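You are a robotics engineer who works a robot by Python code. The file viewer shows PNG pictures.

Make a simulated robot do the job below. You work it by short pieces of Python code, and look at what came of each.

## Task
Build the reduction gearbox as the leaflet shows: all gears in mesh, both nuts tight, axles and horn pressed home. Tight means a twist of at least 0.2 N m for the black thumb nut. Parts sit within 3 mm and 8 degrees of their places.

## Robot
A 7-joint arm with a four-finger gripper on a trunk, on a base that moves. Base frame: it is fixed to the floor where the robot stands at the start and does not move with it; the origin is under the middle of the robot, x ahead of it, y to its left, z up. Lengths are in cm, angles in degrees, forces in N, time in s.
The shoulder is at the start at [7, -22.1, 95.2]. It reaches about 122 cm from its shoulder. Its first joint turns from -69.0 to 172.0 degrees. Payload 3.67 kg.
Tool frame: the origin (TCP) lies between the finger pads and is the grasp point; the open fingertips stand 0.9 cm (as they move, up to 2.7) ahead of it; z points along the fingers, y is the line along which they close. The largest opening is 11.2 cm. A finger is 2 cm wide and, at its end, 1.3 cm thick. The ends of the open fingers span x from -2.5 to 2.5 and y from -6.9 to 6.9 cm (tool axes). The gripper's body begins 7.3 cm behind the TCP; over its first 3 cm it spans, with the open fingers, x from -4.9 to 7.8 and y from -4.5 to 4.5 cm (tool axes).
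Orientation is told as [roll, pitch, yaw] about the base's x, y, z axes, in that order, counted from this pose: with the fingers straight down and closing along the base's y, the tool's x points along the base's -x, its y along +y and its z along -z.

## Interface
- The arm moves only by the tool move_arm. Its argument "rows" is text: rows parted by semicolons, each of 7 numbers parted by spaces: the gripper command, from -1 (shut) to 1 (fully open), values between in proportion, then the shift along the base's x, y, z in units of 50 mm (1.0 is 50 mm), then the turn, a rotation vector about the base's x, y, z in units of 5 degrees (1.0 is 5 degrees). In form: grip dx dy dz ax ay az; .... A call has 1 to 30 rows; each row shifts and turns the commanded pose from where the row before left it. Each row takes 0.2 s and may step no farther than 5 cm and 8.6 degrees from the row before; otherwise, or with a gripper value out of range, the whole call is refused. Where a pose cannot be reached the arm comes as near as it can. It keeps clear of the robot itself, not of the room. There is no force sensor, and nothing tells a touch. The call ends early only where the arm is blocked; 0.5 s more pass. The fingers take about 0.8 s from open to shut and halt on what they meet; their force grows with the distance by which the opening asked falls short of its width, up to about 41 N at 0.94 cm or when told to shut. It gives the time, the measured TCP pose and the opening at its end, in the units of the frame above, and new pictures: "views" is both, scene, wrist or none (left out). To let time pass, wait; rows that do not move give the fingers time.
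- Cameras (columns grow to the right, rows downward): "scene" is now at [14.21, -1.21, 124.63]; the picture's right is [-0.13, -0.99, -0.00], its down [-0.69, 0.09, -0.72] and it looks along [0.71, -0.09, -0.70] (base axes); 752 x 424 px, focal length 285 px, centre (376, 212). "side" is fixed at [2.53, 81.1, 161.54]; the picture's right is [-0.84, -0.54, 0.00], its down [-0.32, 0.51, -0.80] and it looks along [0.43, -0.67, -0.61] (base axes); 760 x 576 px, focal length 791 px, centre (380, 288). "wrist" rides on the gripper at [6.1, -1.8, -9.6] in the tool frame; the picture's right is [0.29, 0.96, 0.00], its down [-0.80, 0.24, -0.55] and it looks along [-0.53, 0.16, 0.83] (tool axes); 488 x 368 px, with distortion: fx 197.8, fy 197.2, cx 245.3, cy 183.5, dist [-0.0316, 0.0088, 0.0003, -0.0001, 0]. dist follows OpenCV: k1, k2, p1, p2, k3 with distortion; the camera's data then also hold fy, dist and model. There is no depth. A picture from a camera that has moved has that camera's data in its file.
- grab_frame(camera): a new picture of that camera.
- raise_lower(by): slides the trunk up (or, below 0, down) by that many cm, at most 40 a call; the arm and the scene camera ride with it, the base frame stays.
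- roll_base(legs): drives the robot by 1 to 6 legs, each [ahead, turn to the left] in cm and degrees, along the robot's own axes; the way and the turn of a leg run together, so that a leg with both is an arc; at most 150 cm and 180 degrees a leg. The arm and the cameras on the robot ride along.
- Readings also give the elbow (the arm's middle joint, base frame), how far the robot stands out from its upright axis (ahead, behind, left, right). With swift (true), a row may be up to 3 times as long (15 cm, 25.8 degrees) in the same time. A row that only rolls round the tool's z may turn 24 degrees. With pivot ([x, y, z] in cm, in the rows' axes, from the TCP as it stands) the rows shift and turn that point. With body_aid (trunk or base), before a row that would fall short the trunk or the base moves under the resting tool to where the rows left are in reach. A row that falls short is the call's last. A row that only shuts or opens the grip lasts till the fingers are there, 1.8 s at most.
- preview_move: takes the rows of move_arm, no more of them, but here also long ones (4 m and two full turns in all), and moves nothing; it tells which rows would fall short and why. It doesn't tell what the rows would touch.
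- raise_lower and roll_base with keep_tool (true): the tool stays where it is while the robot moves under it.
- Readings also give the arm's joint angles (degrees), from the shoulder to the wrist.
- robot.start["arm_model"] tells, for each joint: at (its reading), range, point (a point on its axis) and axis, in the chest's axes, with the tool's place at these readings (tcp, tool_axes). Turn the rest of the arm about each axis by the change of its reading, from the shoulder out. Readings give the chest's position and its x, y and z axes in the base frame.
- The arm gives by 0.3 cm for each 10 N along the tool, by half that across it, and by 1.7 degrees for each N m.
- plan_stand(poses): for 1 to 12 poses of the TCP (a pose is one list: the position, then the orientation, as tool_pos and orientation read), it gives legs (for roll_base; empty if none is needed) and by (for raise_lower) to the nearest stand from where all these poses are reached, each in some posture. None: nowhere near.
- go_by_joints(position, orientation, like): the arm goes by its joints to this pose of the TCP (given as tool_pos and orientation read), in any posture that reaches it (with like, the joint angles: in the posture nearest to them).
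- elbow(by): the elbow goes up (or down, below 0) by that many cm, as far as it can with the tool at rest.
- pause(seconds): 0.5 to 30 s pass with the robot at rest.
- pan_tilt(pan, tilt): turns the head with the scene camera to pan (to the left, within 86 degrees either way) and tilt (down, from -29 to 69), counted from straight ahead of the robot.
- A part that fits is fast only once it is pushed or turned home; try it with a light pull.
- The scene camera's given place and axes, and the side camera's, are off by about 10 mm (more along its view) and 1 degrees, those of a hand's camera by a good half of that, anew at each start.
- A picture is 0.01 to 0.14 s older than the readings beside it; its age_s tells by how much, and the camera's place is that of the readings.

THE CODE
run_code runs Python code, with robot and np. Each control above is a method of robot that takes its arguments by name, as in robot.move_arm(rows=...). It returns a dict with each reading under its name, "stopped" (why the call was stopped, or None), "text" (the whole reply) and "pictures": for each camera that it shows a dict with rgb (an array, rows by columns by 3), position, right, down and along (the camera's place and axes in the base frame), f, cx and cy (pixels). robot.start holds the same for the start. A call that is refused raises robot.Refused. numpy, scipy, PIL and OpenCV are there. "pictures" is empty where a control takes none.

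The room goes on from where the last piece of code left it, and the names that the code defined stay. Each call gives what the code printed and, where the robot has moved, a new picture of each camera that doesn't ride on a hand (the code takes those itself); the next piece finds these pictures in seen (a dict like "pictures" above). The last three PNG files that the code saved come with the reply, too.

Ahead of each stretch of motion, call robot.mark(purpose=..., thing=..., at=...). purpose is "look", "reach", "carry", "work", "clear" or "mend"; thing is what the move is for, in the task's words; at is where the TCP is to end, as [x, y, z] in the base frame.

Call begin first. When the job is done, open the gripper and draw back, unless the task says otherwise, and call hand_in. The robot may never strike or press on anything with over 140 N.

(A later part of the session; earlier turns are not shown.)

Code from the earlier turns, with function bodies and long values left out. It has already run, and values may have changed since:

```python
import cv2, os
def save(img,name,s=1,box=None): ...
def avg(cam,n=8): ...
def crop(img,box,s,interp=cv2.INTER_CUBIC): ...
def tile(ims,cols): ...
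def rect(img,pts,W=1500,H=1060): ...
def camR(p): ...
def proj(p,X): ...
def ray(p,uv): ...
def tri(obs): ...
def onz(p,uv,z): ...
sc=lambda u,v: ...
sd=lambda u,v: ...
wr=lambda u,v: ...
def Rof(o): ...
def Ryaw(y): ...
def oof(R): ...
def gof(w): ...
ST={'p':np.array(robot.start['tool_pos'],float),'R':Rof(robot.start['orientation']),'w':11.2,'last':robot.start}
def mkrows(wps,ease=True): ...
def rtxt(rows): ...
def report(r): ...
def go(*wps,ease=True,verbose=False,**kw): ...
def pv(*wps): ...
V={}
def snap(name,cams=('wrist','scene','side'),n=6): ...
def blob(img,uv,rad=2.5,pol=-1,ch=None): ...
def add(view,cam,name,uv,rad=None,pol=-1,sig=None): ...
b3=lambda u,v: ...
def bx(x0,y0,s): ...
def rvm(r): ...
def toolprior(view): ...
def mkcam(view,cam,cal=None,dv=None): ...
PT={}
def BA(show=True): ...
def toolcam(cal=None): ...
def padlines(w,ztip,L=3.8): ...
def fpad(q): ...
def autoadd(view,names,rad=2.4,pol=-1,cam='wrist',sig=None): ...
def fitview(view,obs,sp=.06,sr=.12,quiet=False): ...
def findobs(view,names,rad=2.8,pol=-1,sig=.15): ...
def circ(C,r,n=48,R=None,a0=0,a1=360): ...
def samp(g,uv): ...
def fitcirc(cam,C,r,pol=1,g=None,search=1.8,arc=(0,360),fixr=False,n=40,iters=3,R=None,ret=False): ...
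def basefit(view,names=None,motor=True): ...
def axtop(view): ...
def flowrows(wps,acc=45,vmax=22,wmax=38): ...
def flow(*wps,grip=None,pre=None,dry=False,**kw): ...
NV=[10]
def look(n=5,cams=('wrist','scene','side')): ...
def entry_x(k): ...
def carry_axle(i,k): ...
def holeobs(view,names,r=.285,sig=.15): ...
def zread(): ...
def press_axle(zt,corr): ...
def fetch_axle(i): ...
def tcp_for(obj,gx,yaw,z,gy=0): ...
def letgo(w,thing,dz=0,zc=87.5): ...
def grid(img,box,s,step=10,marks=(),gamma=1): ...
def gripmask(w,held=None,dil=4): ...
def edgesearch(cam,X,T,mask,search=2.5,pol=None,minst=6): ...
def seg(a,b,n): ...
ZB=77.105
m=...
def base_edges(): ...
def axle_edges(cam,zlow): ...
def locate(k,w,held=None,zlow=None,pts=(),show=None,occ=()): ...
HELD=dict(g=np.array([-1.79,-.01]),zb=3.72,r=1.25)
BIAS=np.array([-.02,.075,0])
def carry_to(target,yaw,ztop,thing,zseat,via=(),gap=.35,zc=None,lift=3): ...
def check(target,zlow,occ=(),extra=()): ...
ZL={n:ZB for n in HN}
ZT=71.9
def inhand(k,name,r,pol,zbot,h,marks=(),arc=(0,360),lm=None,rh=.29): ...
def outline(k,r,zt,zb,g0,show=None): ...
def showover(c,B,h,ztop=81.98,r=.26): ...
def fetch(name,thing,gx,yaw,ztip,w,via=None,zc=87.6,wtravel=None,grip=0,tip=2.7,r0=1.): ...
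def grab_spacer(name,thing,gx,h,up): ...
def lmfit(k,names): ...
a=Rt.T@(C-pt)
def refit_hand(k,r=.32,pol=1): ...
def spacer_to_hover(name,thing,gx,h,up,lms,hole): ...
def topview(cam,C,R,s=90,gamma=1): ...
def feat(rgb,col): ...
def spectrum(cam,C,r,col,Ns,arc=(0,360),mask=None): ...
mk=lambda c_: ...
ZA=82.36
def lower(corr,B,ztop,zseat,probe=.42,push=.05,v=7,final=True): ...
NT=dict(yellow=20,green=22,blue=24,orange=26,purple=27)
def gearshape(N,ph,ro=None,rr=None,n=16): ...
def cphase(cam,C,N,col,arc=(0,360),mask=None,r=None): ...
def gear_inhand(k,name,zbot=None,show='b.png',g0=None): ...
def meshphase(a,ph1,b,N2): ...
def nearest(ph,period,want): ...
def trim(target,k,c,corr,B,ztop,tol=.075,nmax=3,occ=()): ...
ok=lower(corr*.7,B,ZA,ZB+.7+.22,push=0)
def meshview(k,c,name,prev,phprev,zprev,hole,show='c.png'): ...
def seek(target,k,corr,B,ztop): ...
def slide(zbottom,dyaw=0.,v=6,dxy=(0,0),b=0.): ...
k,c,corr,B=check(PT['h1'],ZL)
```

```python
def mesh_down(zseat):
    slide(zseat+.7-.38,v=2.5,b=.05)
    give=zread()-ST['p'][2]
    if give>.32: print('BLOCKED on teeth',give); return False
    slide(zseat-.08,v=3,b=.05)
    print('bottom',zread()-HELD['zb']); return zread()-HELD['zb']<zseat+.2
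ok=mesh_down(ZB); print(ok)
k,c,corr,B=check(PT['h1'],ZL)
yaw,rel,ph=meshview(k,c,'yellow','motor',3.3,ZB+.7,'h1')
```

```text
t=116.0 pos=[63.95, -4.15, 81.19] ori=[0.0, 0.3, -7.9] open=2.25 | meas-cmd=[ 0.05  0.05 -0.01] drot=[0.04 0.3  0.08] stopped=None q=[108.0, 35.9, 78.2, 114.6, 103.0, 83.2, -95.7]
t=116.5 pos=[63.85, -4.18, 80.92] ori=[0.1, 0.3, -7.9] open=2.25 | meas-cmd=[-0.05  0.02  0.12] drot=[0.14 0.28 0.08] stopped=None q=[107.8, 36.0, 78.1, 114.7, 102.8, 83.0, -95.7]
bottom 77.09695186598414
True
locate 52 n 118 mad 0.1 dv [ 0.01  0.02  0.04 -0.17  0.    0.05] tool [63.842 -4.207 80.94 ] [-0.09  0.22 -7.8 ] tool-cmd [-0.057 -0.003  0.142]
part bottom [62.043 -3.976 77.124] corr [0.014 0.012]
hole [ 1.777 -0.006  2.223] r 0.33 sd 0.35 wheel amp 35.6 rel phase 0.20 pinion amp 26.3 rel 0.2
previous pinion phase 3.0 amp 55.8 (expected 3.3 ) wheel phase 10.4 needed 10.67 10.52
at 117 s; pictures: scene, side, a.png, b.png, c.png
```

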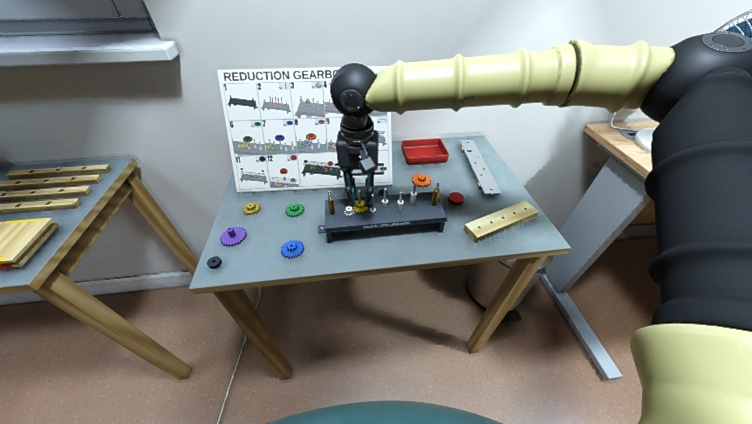

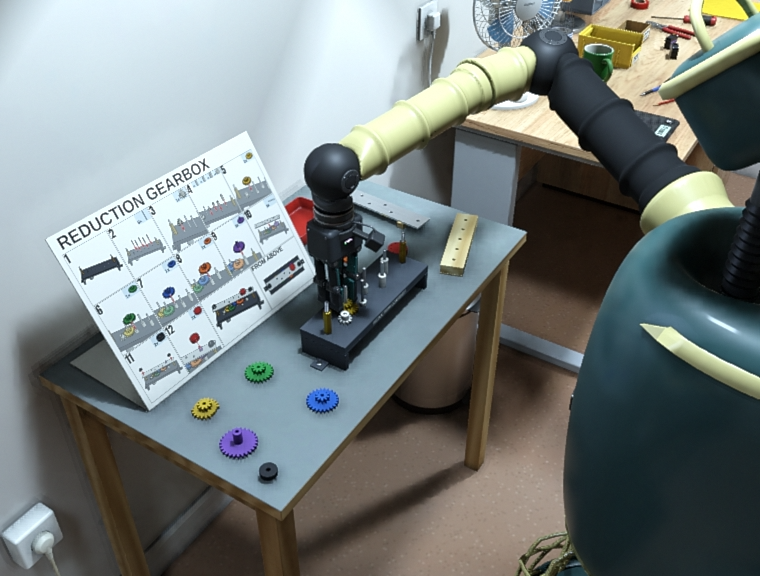

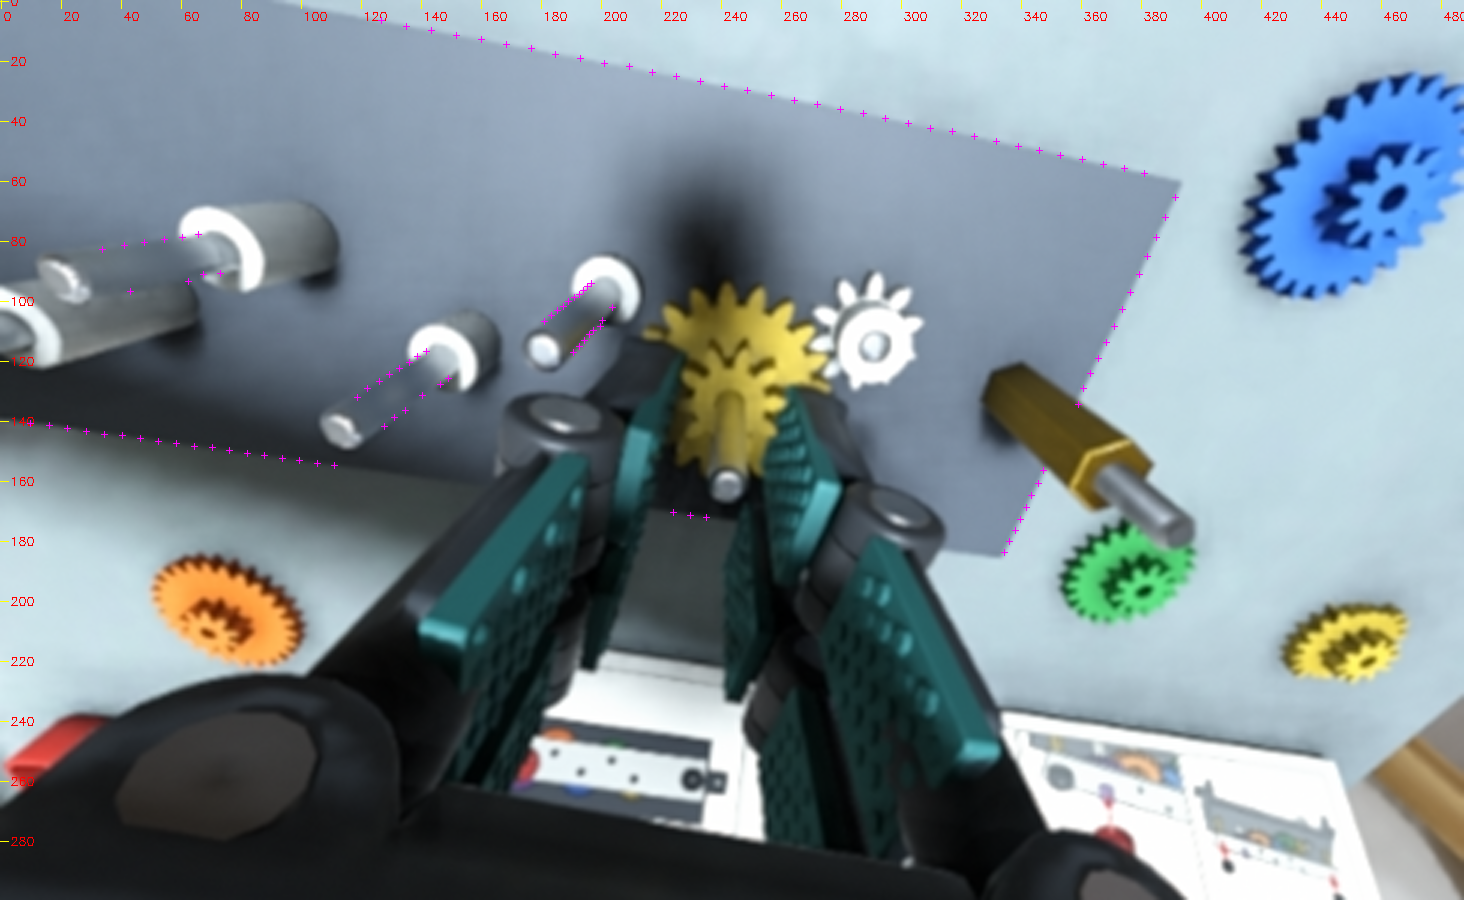

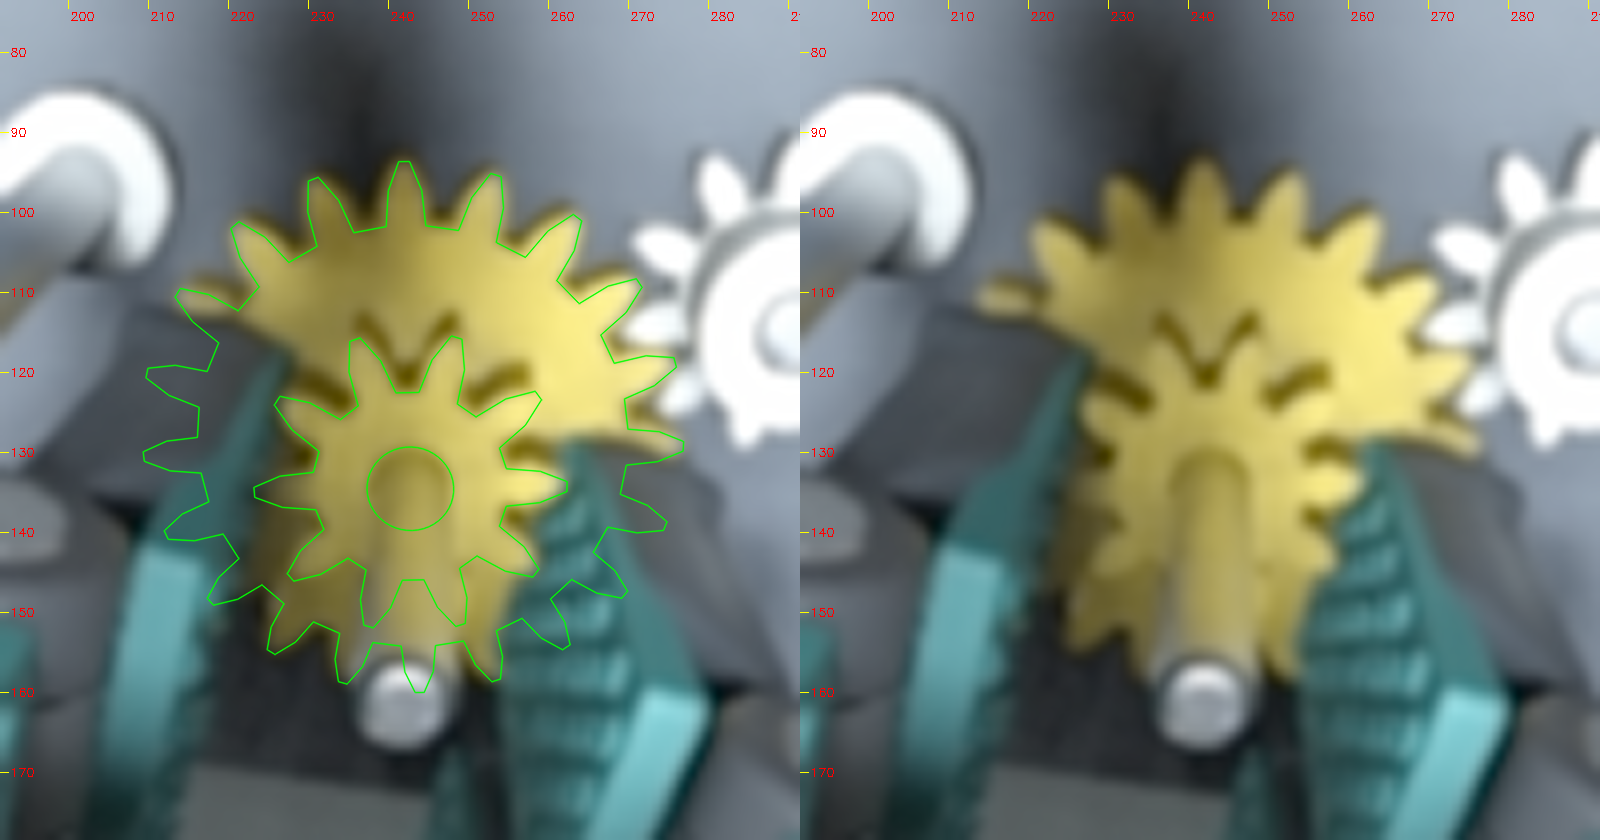

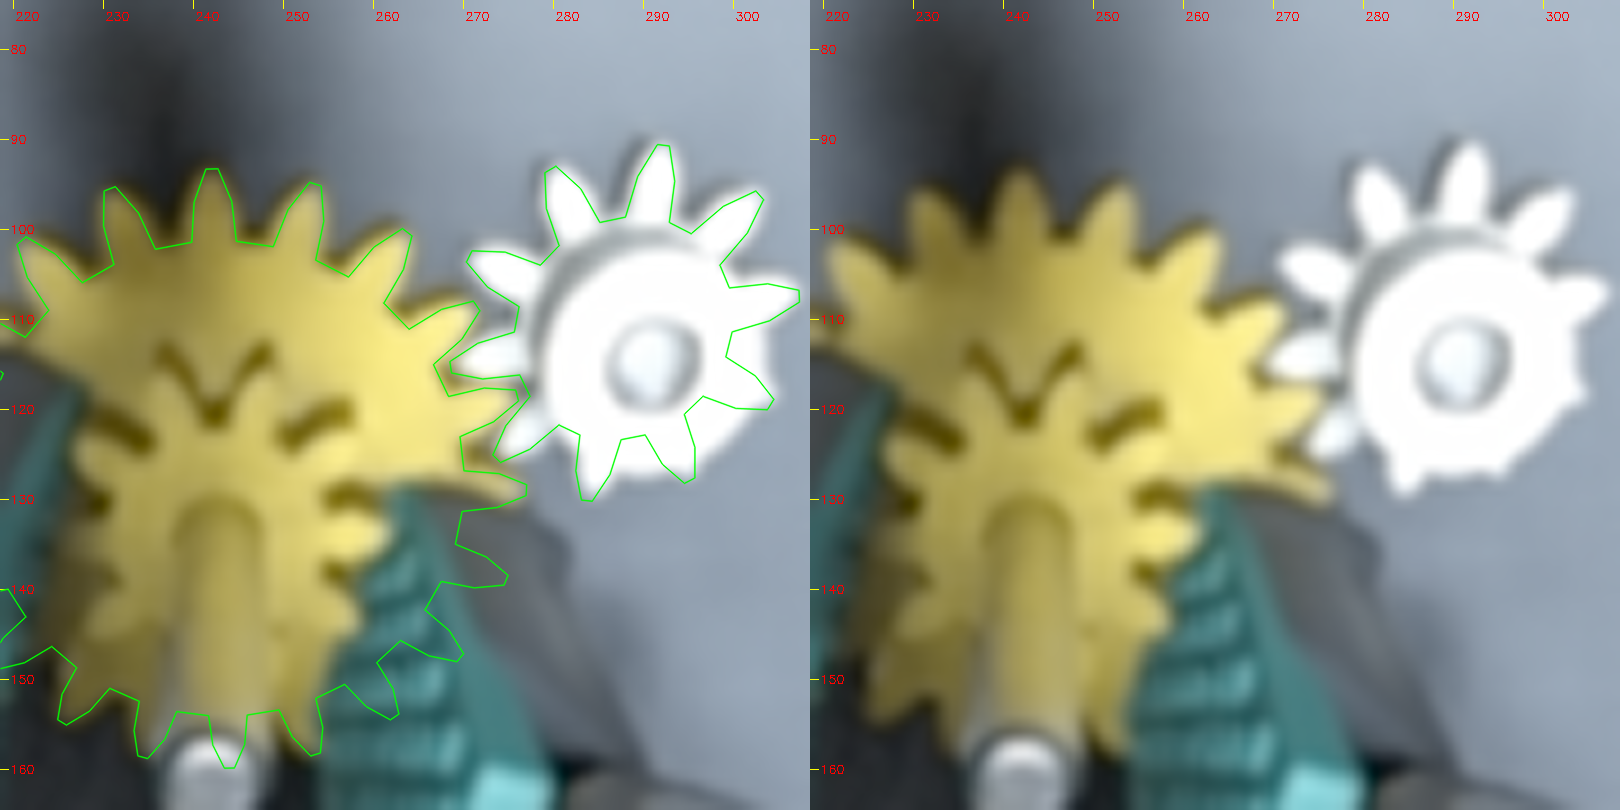

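```python
PH={'h1':-7.6}
def gear_to_hover(name,gx,pickyaw,hole,prev,lms,zc_fetch,via=None,fetchvia=None,want=0,zc=None):
    thing=f'{name} gear'; N=NT[name]
    k=fetch(name,thing,gx,pickyaw,ZT+1.02,3.1,zc=zc_fetch,r0=1.2,via=fetchvia)
    assert 2.1<ST['last']['opening']<2.5
    c=lmfit(k,lms); pt,Rt=c['tool']
    HELD.update(g=np.array([(Rt.T@(PT[name]-pt))[0],-.01]),zb=pt[2]-ZT,h=1.6,r=N*.1+.2); print(HELD)
    C,rel,sd_=gear_inhand(k,name,show='c.png')
    assert sd_<.3 and np.linalg.norm(C[:2]-HELD['g'])<.25
    HELD['g']=C[:2].copy()
    yw=nearest(meshphase(PT[prev],PH[prev],PT[hole],N)-rel,360/N,want); print('place yaw',yw)
    carry_to(PT[hole],yw,ZA,thing,ZB+.8*(int(hole[1])-1),gap=.4,via=via or (),zc=zc)
    k,c,corr,B=check(PT[hole],ZL)
    C,rel,sd_=gear_inhand(k,name)
    return k,c,corr,B
ZL['h1']=78.8
letgo(2.8,'yellow gear')
k,c,corr,B=gear_to_hover('green',-1.8,7.7,'h2','h1',['ybad'],87.4,via=[dict(p=[66,10.5,88.3],r=4,yaw=5)],zc=87.7)
```

```text
t=120.4 pos=[66.57, 11.63, 75.52] ori=[0.4, 0.1, 7.7] open=2.24 | meas-cmd=[-0.01 -0.05 -0.1 ] drot=[ 0.38  0.15 -0.  ] stopped=None q=[102.2, 18.0, 78.5, 102.2, 100.0, 80.0, -105.5]
  lm ybad [ 0.03 -0.06] 0.27 0.09 30
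view 53 dv [-0.03  0.03  0.01  0.01  0.    0.03] res [[0.15, -0.02]] tool [66.548 11.622 75.668] [0.33 0.11 7.79] tool-cmd [-0.029 -0.062  0.048]
{'g': array([-1.83128311, -0.01      ]), 'zb': np.float64(3.7678888273996023), 'r': 2.4000000000000004, 'h': 1.6}
hole [-1.884 -0.01   2.168] r 0.29 sd 0.13 wheel amp 15.5 rel phase 3.16 pinion amp 4.1 rel 35.9
place yaw -2.691508789567955
t=122.8 pos=[58.6, -6.64, 86.47] ori=[-0.1, 0.1, -2.7] open=2.24 | meas-cmd=[ 0.    0.05 -0.06] drot=[-0.1   0.1  -0.01] stopped=None q=[111.8, 40.3, 81.7, 121.2, 107.3, 86.8, -98.1]
locate 54 n 99 mad 0.19 dv [-0.09  0.03  0.02 -0.02  0.    0.  ] tool [58.56  -6.569 86.485] [-0.15  0.18 -2.7 ] tool-cmd [-0.039  0.116 -0.043]
part bottom [60.429 -6.678 82.711] corr [ 0.032 -0.032]
hole [-1.888 -0.012  2.168] r 0.29 sd 0.10 wheel amp 4.6 rel phase 15.46 pinion amp 6.7 rel 0.1
at 123 s; pictures: scene, side, c.png, a.png, b.png
```

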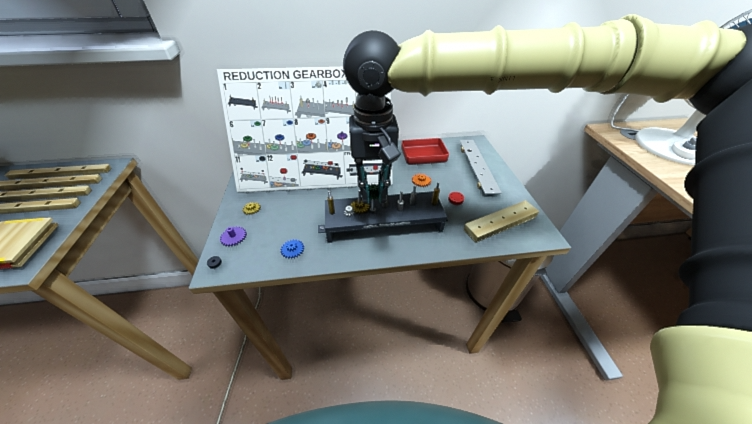

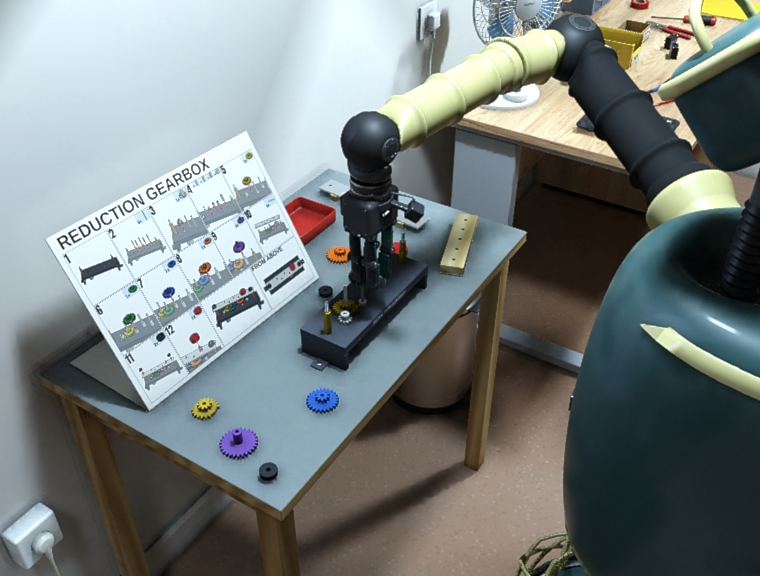

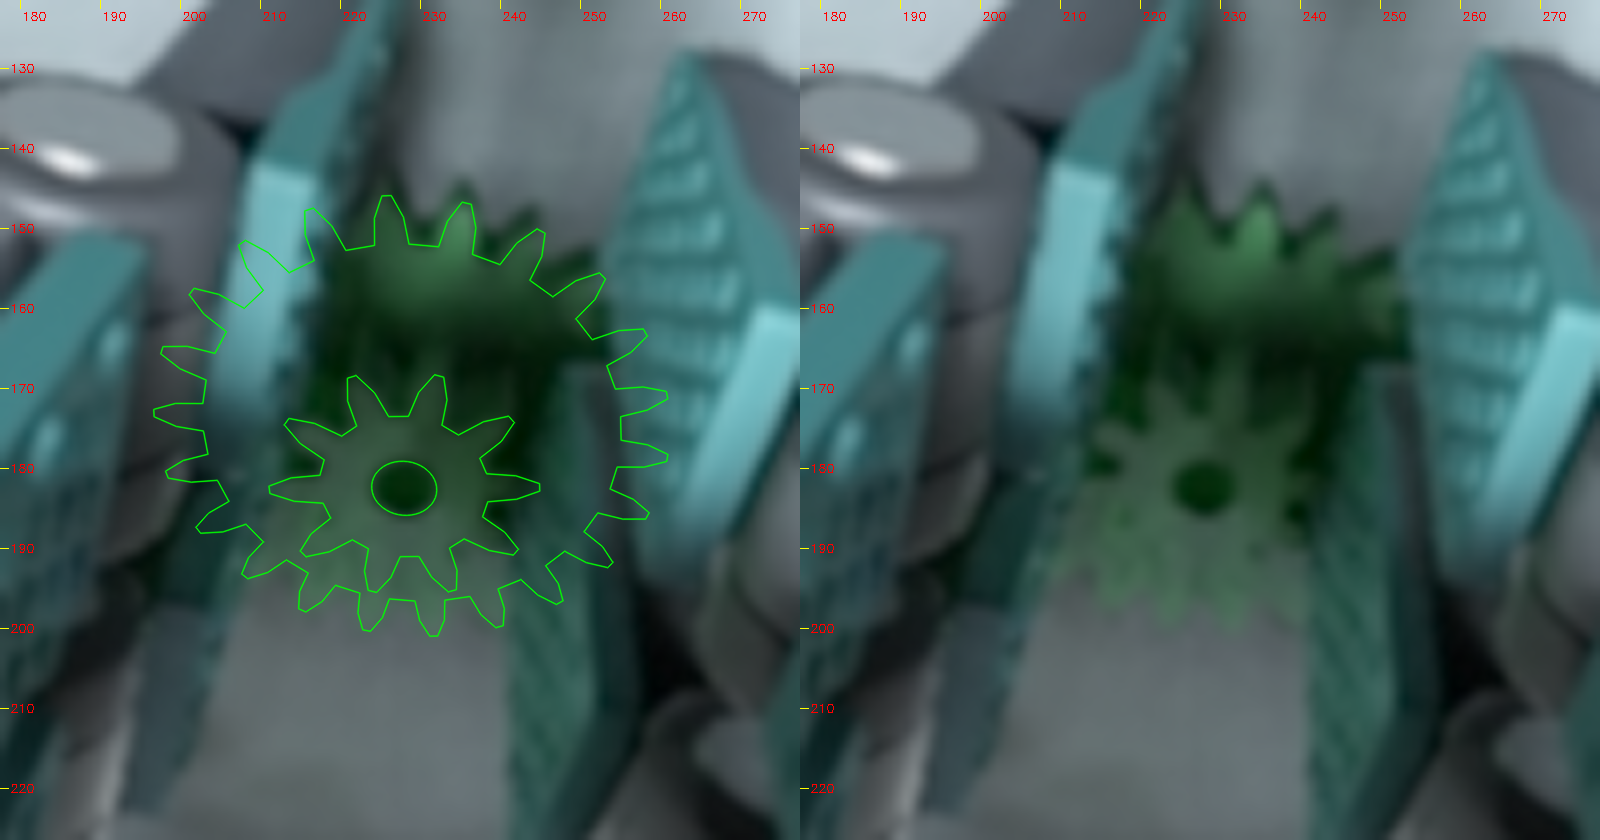

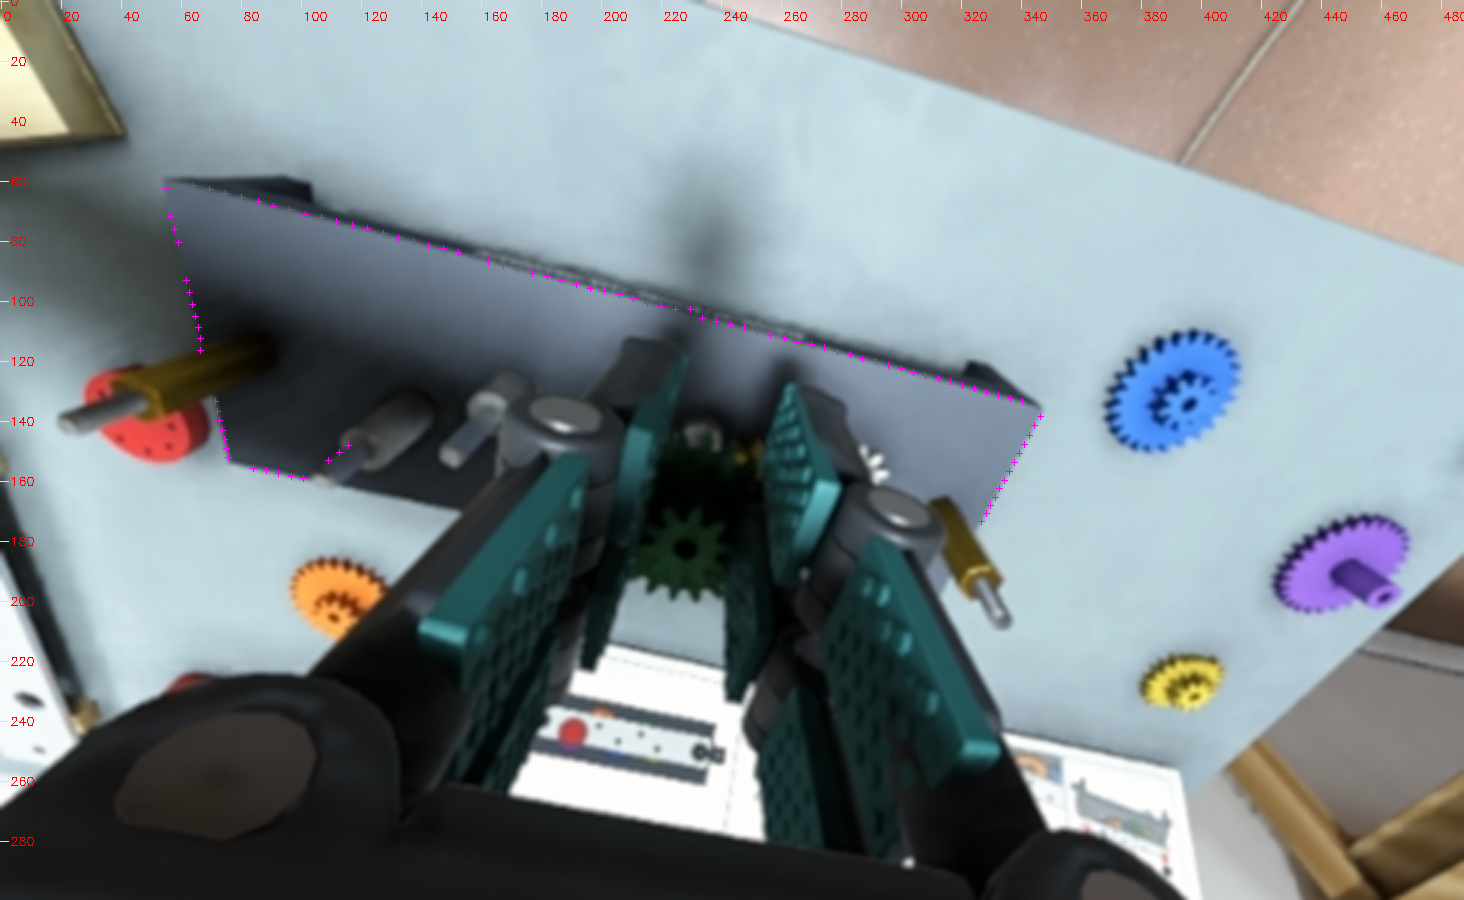

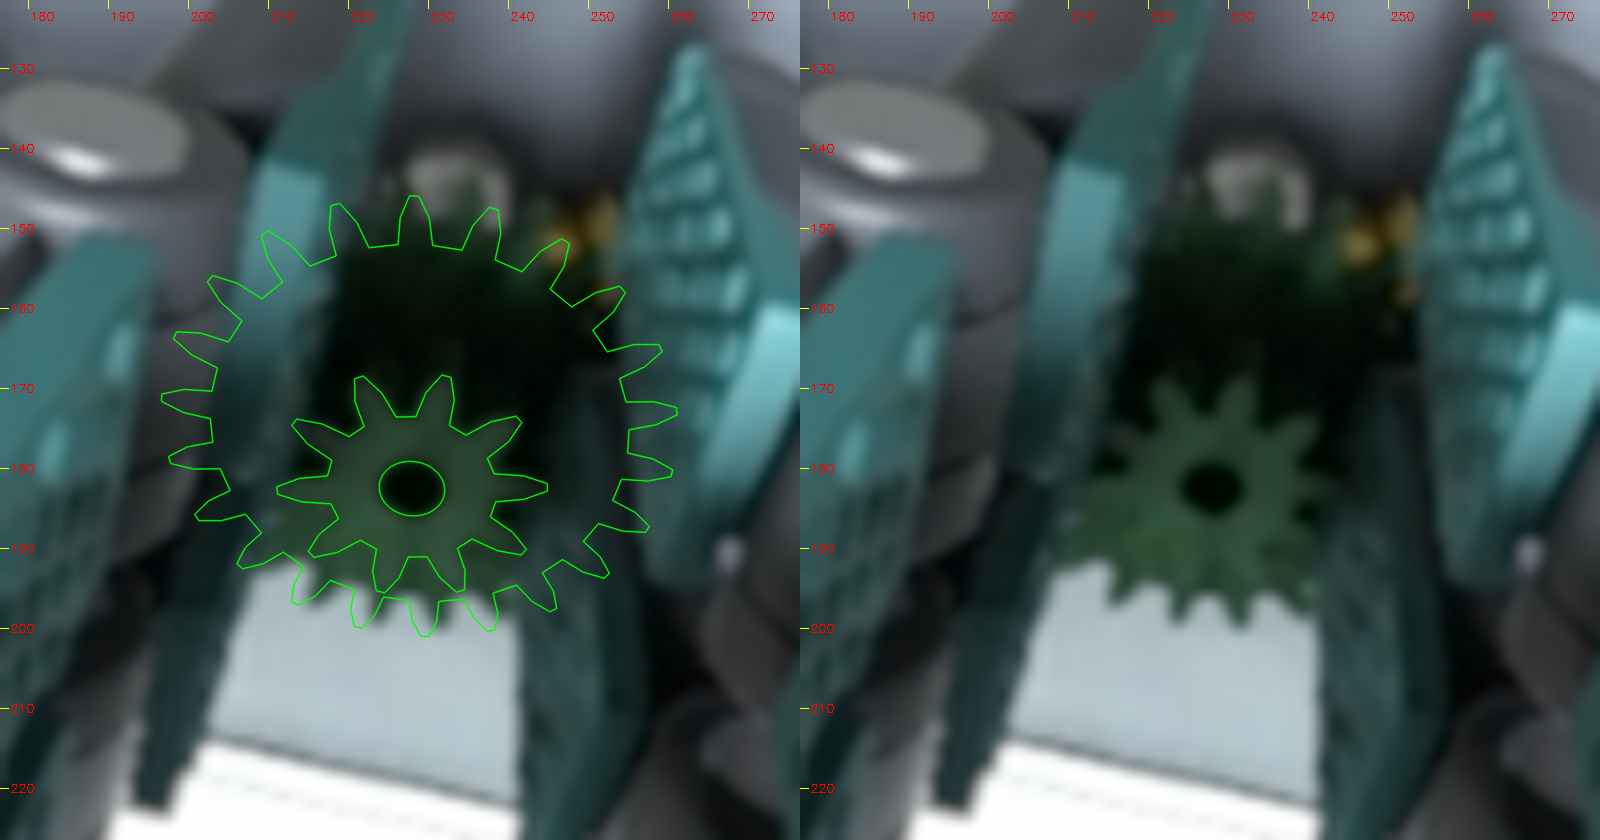

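```python
def thread(target,k,c,corr,B,ztop,occ=()):
    k,c,corr,B=trim(target,k,c,corr,B,ztop,occ=occ)
    ok=lower(corr*.8,B,ztop,0,final=False)
    k,c,corr,B=check(target,ZL)
    for i in range(2):
        if B[2]<ztop-.17: return True,k,c,corr,B
        print('seek'); k,c,corr,B=seek(target,k,corr,B,ztop)
    return B[2]<ztop-.17,k,c,corr,B
def to_mesh(k,zseat,dyaw=0):
    b3_=mkcam(k,'wrist')['tool'][0]-V[k]['cmd'][0]
    slide(zseat+.7-.38,dyaw,v=4,b=.05,dxy=.4*(b3_-BIAS)[:2])
    give=zread()-ST['p'][2]
    if give>.32: print('BLOCKED on teeth',give); return False
    slide(zseat-.08,v=3,b=.05)
    print('bottom',zread()-HELD['zb']); return zread()-HELD['zb']<zseat+.2
HELD['g'][0]=-1.865; pt,Rt=c['tool']; B=pt+Rt@np.r_[HELD['g'],HELD['zb']]; corr=PT['h2'][:2]-B[:2]; print(corr)
ok,k,c,corr,B=thread(PT['h2'],k,c,corr,B,ZA); print(ok)
if ok:
    ok=to_mesh(k,ZB+.8); print(ok)
    k,c,corr,B=check(PT['h2'],ZL)
    save(tile([grid(c['rgb'],(180,120,300,230),7,gamma=.6),grid(V[k]['scene']['rgb'],(335,185,395,230),13,gamma=.6)],2),'b.png')
```

```text
[ 0.05053195 -0.03242627]
t=123.9 pos=[58.63, -6.71, 85.62] ori=[0.0, 0.1, -2.7] open=2.24 | meas-cmd=[-0.01  0.   -0.14] drot=[ 0.    0.1  -0.01] stopped=None q=[111.4, 40.4, 81.3, 121.5, 106.7, 86.2, -98.0]
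locate 55 n 101 mad 0.11 dv [-0.04  0.03  0.11 -0.08 -0.06  0.  ] tool [58.585 -6.637 85.725] [-0.03  0.05 -2.67] tool-cmd [-0.054  0.075 -0.032]
part bottom [60.444 -6.736 81.955] corr [0.016 0.026]
True
t=125.5 pos=[58.74, -6.66, 81.82] ori=[0.0, 0.1, -2.7] open=2.24 | meas-cmd=[ 0.11  0.05 -0.12] drot=[ 0.    0.1  -0.01] stopped=None q=[109.3, 40.4, 79.2, 122.5, 103.5, 83.9, -97.3]
t=126.0 pos=[58.58, -6.74, 81.53] ori=[0.0, 0.0, -2.7] open=2.24 | meas-cmd=[-0.05 -0.03 -0.01] drot=[ 0.    0.   -0.01] stopped=None q=[109.1, 40.4, 79.0, 122.6, 103.2, 83.7, -97.3]
bottom 77.7621111726004
True
locate 56 n 81 mad 0.1 dv [-0.07  0.12  0.06  0.03 -0.02 -0.04] tool [58.603 -6.649 81.658] [ 0.    0.02 -2.68] tool-cmd [-0.022  0.062  0.115]
part bottom [60.465 -6.747 77.89 ] corr [-0.004  0.037]
at 126 s; pictures: scene, side, a.png, b.png
```

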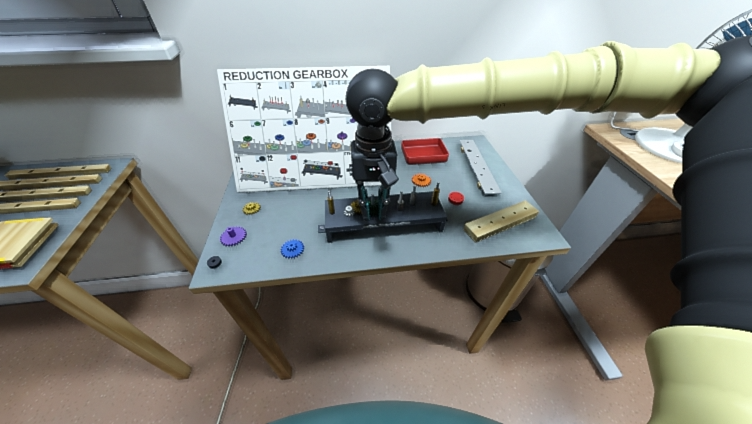

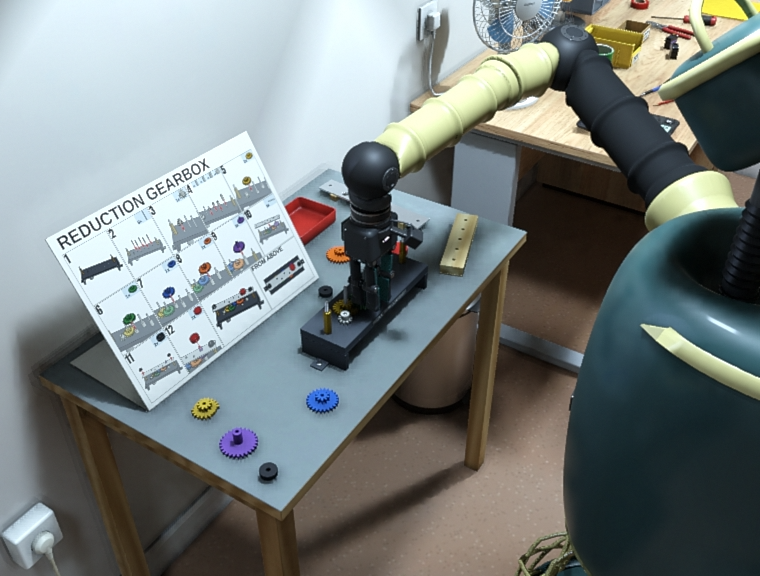

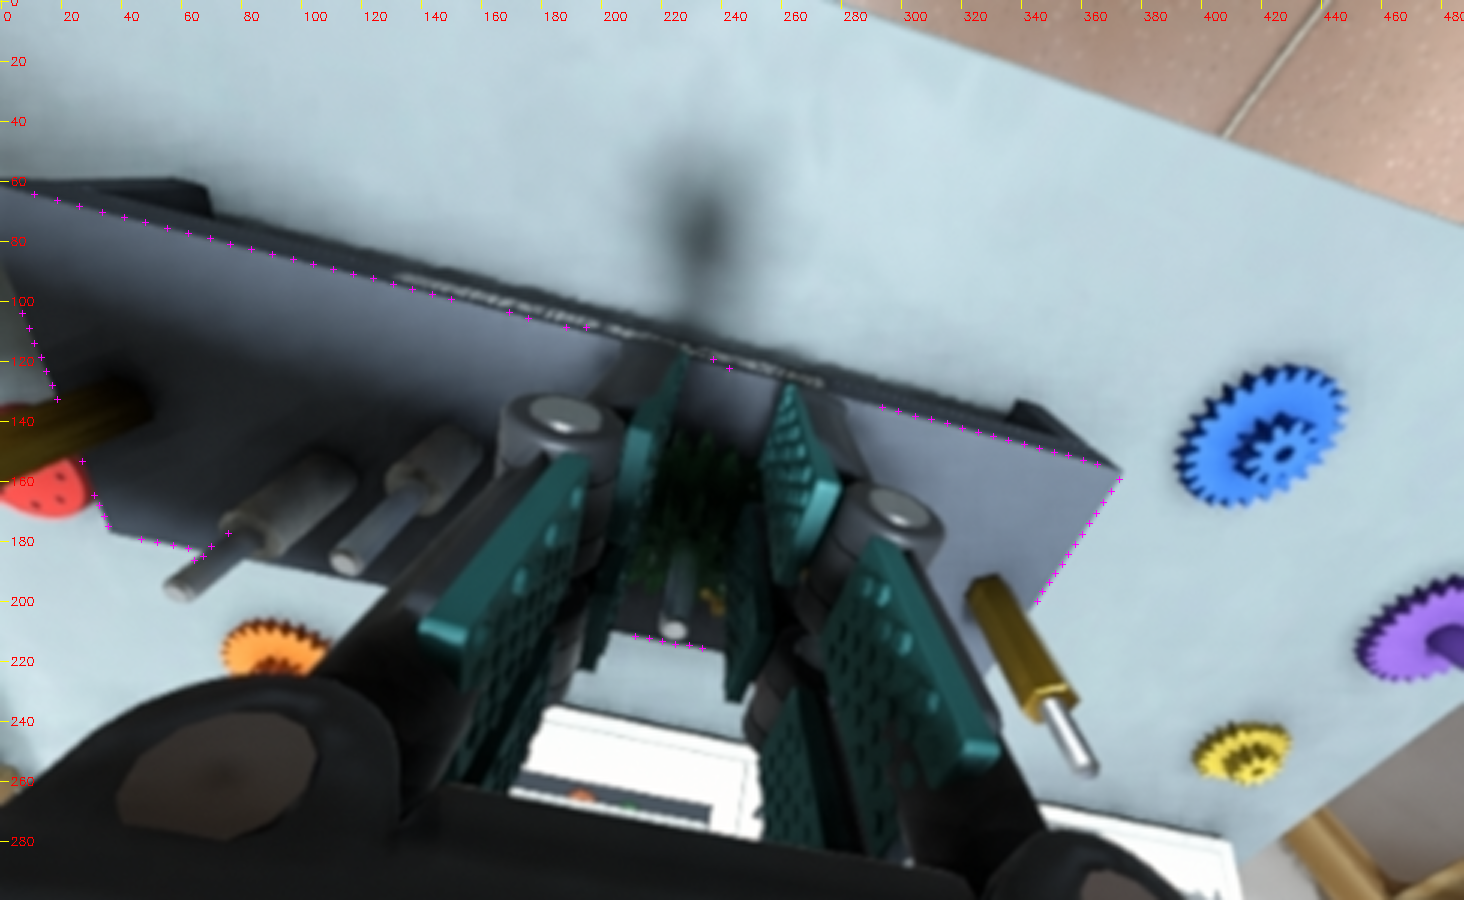

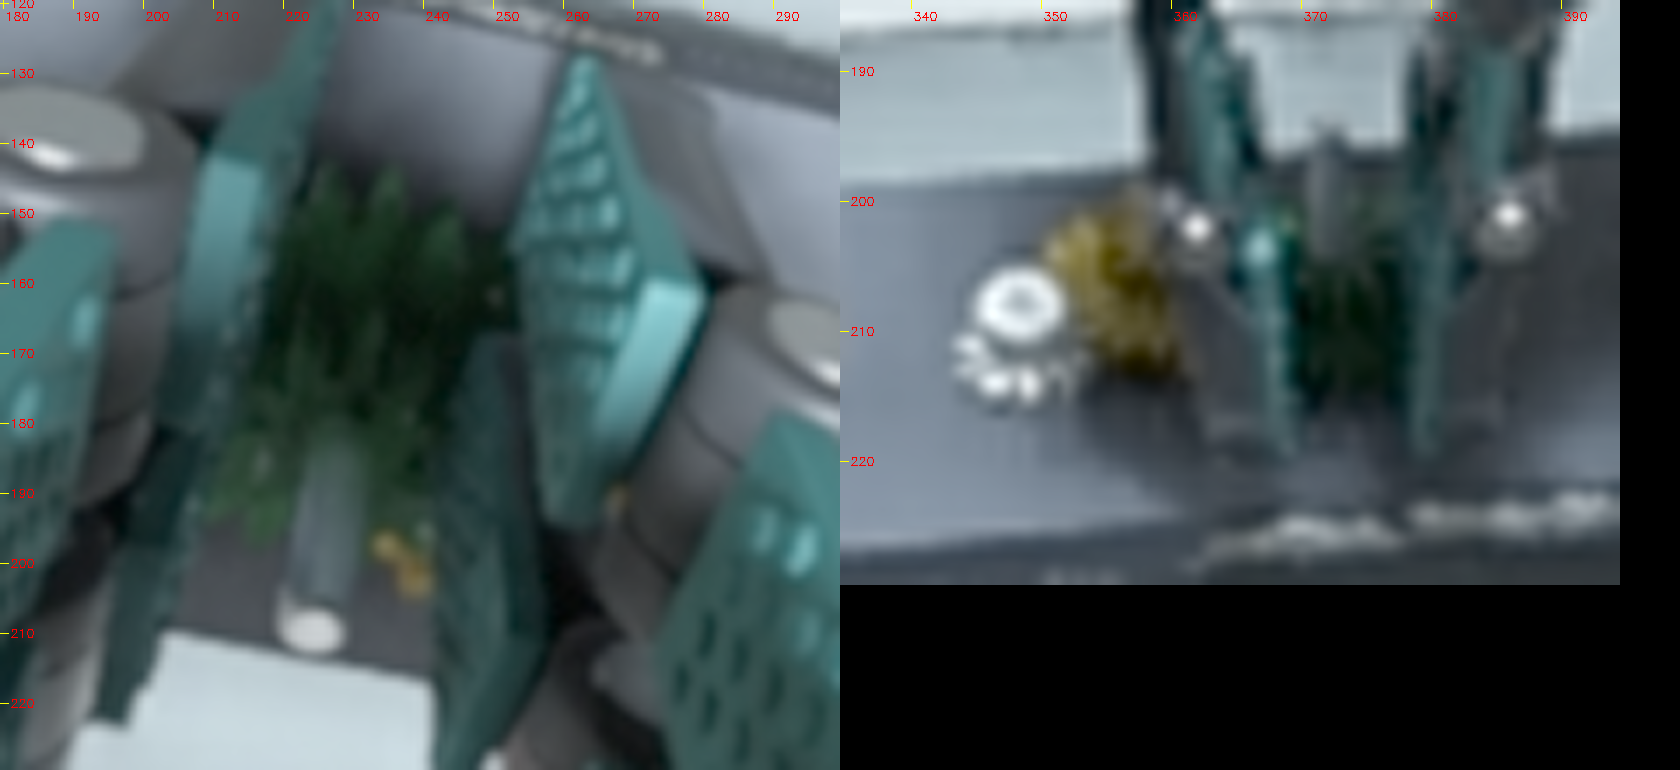

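```python
PH['h2']=-2.7; ZL['h2']=79.6
letgo(2.8,'green gear')
k,c,corr,B=gear_to_hover('blue',1.8,15.9,'h3','h2',['purple','ybad'],87.4,via=[dict(p=[58.3,10.5,88.4],r=4,yaw=12)],zc=87.7)
KB=k
a=np.array([*PT['h2'][:2],ZB+.8+1.6]); m=gripmask(2.25,[(np.r_[HELD['g'],HELD['zb']-z],2.6) for z in(0,.7)],dil=1)
print('green pinion',cphase(c,a,10,'lum',mask=m,r=1.02),'expected',PH['h2']%36)
```

```text
t=130.0 pos=[57.64, 12.34, 75.54] ori=[0.1, 0.0, 15.7] open=2.21 | meas-cmd=[-0.03  0.22 -0.08] drot=[ 0.1   0.03 -0.2 ] stopped=None q=[103.6, 18.4, 79.0, 113.1, 99.4, 78.9, -103.1]
  lm purple [ 1.71 -0.31] 2.13 1.37 24
  lm ybad [ 1.02 -0.43] 1.16 1.33 29
{'g': array([ 1.88231538, -0.01      ]), 'zb': np.float64(3.6683405599468415), 'r': 2.6000000000000005, 'h': 1.6}
hole [ 1.783 -0.004  2.068] r 0.29 sd 0.32 wheel amp 22.7 rel phase 11.80 pinion amp 25.1 rel 0.5
Traceback (most recent call last):
  File "code59", line 4, in <module>
    k,c,corr,B=gear_to_hover('blue',1.8,15.9,'h3','h2',['purple','ybad'],87.4,via=[dict(p=[58.3,10.5,88.4],r=4,yaw=12)],zc=87.7)
               ~~~~~~~~~~~~~^^^^^^^^^^^^^^^^^^^^^^^^^^^^^^^^^^^^^^^^^^^^^^^^^^^^^^^^^^^^^^^^^^^^^^^^^^^^^^^^^^^^^^^^^^^^^^^^^^^^
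  File "code57", line 10, in gear_to_hover
    assert sd_<.3 and np.linalg.norm(C[:2]-HELD['g'])<.25
           ^^^^^^^^^^^^^^^^^^^^^^^^^^^^^^^^^^^^^^^^^^^^^^
AssertionError
at 130 s; pictures: scene, side, c.png
```

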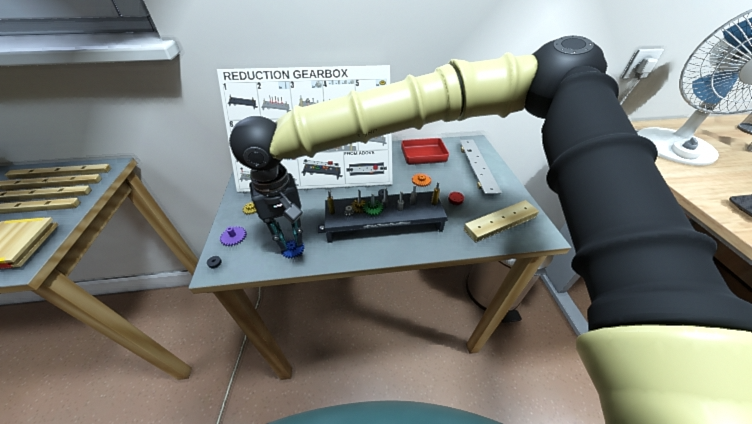

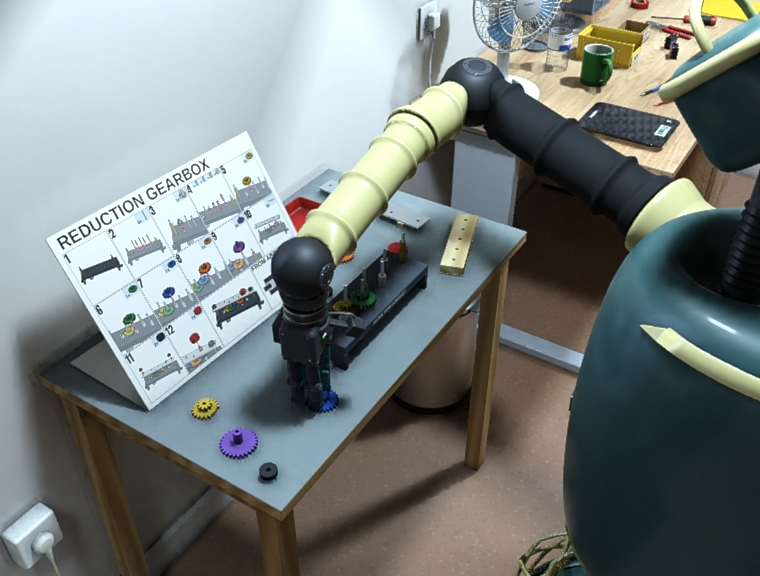

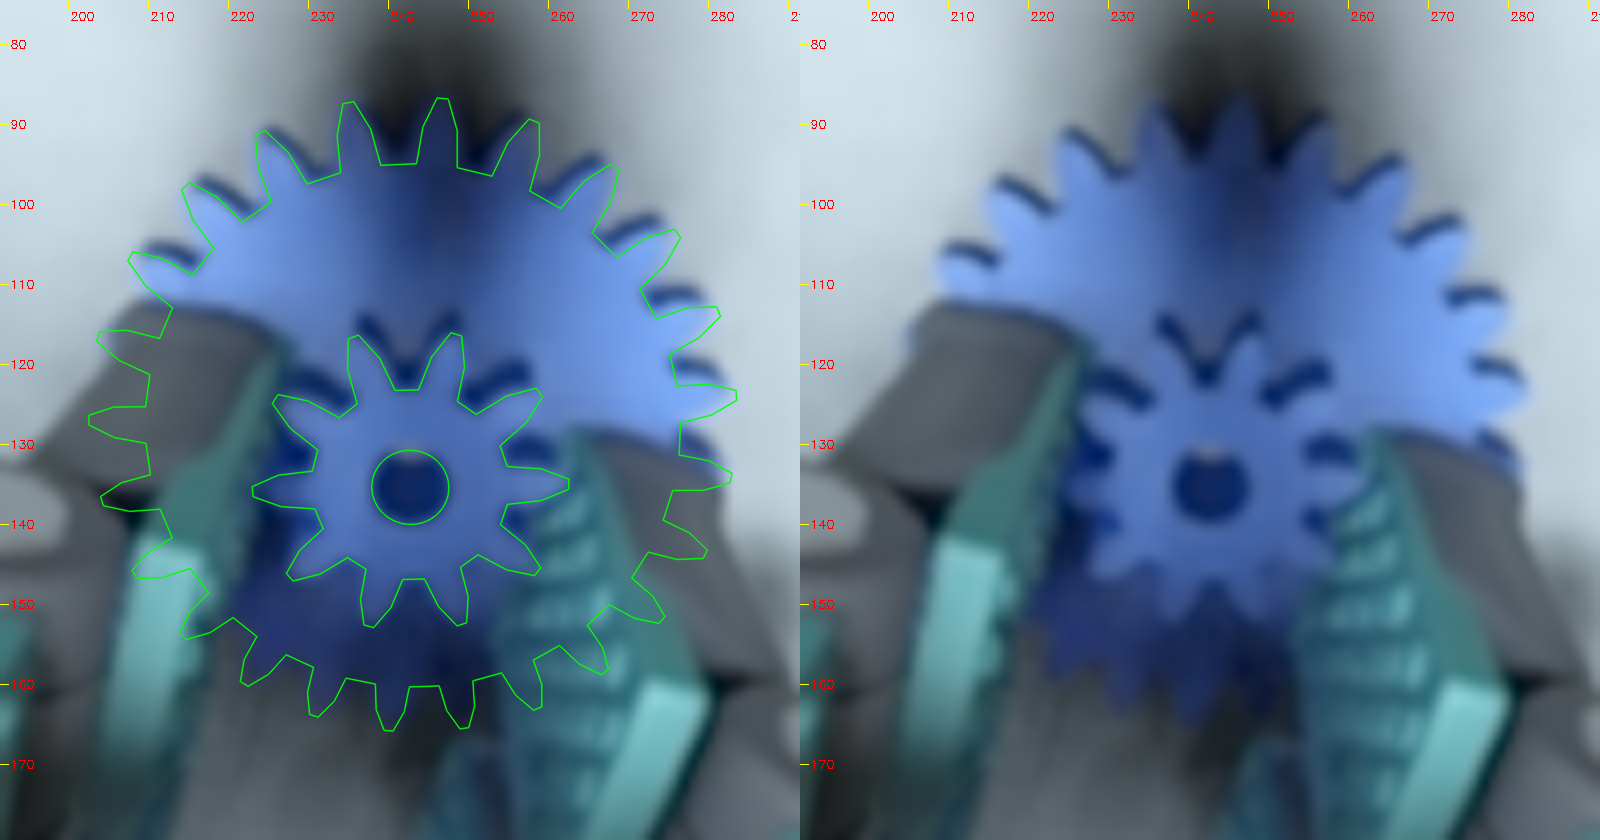

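```python
k=str(NV[0]); cam=dict(toolcam()); cam['rgb']=V[k]['wrist']['rgb']
C,rr,sd_,nn=fitcirc(cam,[1.79,-.01,HELD['zb']-1.6],.3,arc=(35,325),ret=True); print(C,rr,sd_)
HELD['g']=C[:2].copy()
yw=nearest(meshphase(PT['h2'],PH['h2'],PT['h3'],24)-12.0,15,0); print(yw)
carry_to(PT['h3'],yw,ZA,'blue gear',ZB+1.6,gap=.4,via=[dict(p=[58.3,10.5,88.4],r=4,yaw=12)],zc=87.7)
k,c,corr,B=check(PT['h3'],ZL)
def prevphase(c,name,prev):
    a=np.array([*PT[prev][:2],ZB+.8*(int(prev[1])-1)+1.6]); m=gripmask(2.25,[(np.r_[HELD['g'],HELD['zb']-z],NT[name]*.1+.2) for z in(0,.7)],dil=1)
    q=proj(c,np.r_[circ(a,.33),circ([*a[:2],ZA],.33)]); cv2.fillConvexPoly(m,cv2.convexHull(np.round(q).astype(np.int32)),1)
    amp,ph=cphase(c,a,10,'lum',mask=m,r=1.02); print('previous pinion',amp,ph,'expected',round(PH[prev]%36,1))
    u=proj(c,a)[0].astype(int); box=(u[0]-50,u[1]-40,u[0]+50,u[1]+50)
    save(tile([grid(c['rgb'],box,8,marks=[proj(c,a+gearshape(10,PH[prev]))],gamma=.7),grid(c['rgb'],box,8,gamma=.7)],2),'c.png')
    return ph
C,rel,sd_=gear_inhand(k,'blue'); prevphase(c,'blue','h2')
```

```text
[ 1.79078546 -0.00523858  2.06834056] 0.2970905725327864 0.059905625095983156
-0.9998646129864426
t=132.5 pos=[63.99, -9.7, 86.39] ori=[0.2, 0.1, -0.7] open=2.21 | meas-cmd=[ 0.12  0.11 -0.04] drot=[0.2 0.1 0.3] stopped=None q=[110.4, 42.0, 81.2, 115.2, 105.9, 88.2, -107.3]
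locate 58 n 136 mad 0.1 dv [-0.1   0.06 -0.05 -0.01  0.04 -0.02] tool [63.935 -9.748 86.324] [ 0.1   0.23 -0.76] tool-cmd [ 0.061  0.059 -0.104]
part bottom [62.13  -9.723 82.663] corr [-0.066  0.017]
hole [ 1.792 -0.007  2.068] r 0.29 sd 0.05 wheel amp 31.2 rel phase 12.20 pinion amp 28.5 rel 0.0
previous pinion 30.1 32.3 expected 33.3
at 132 s; pictures: scene, side, a.png, b.png, c.png
```

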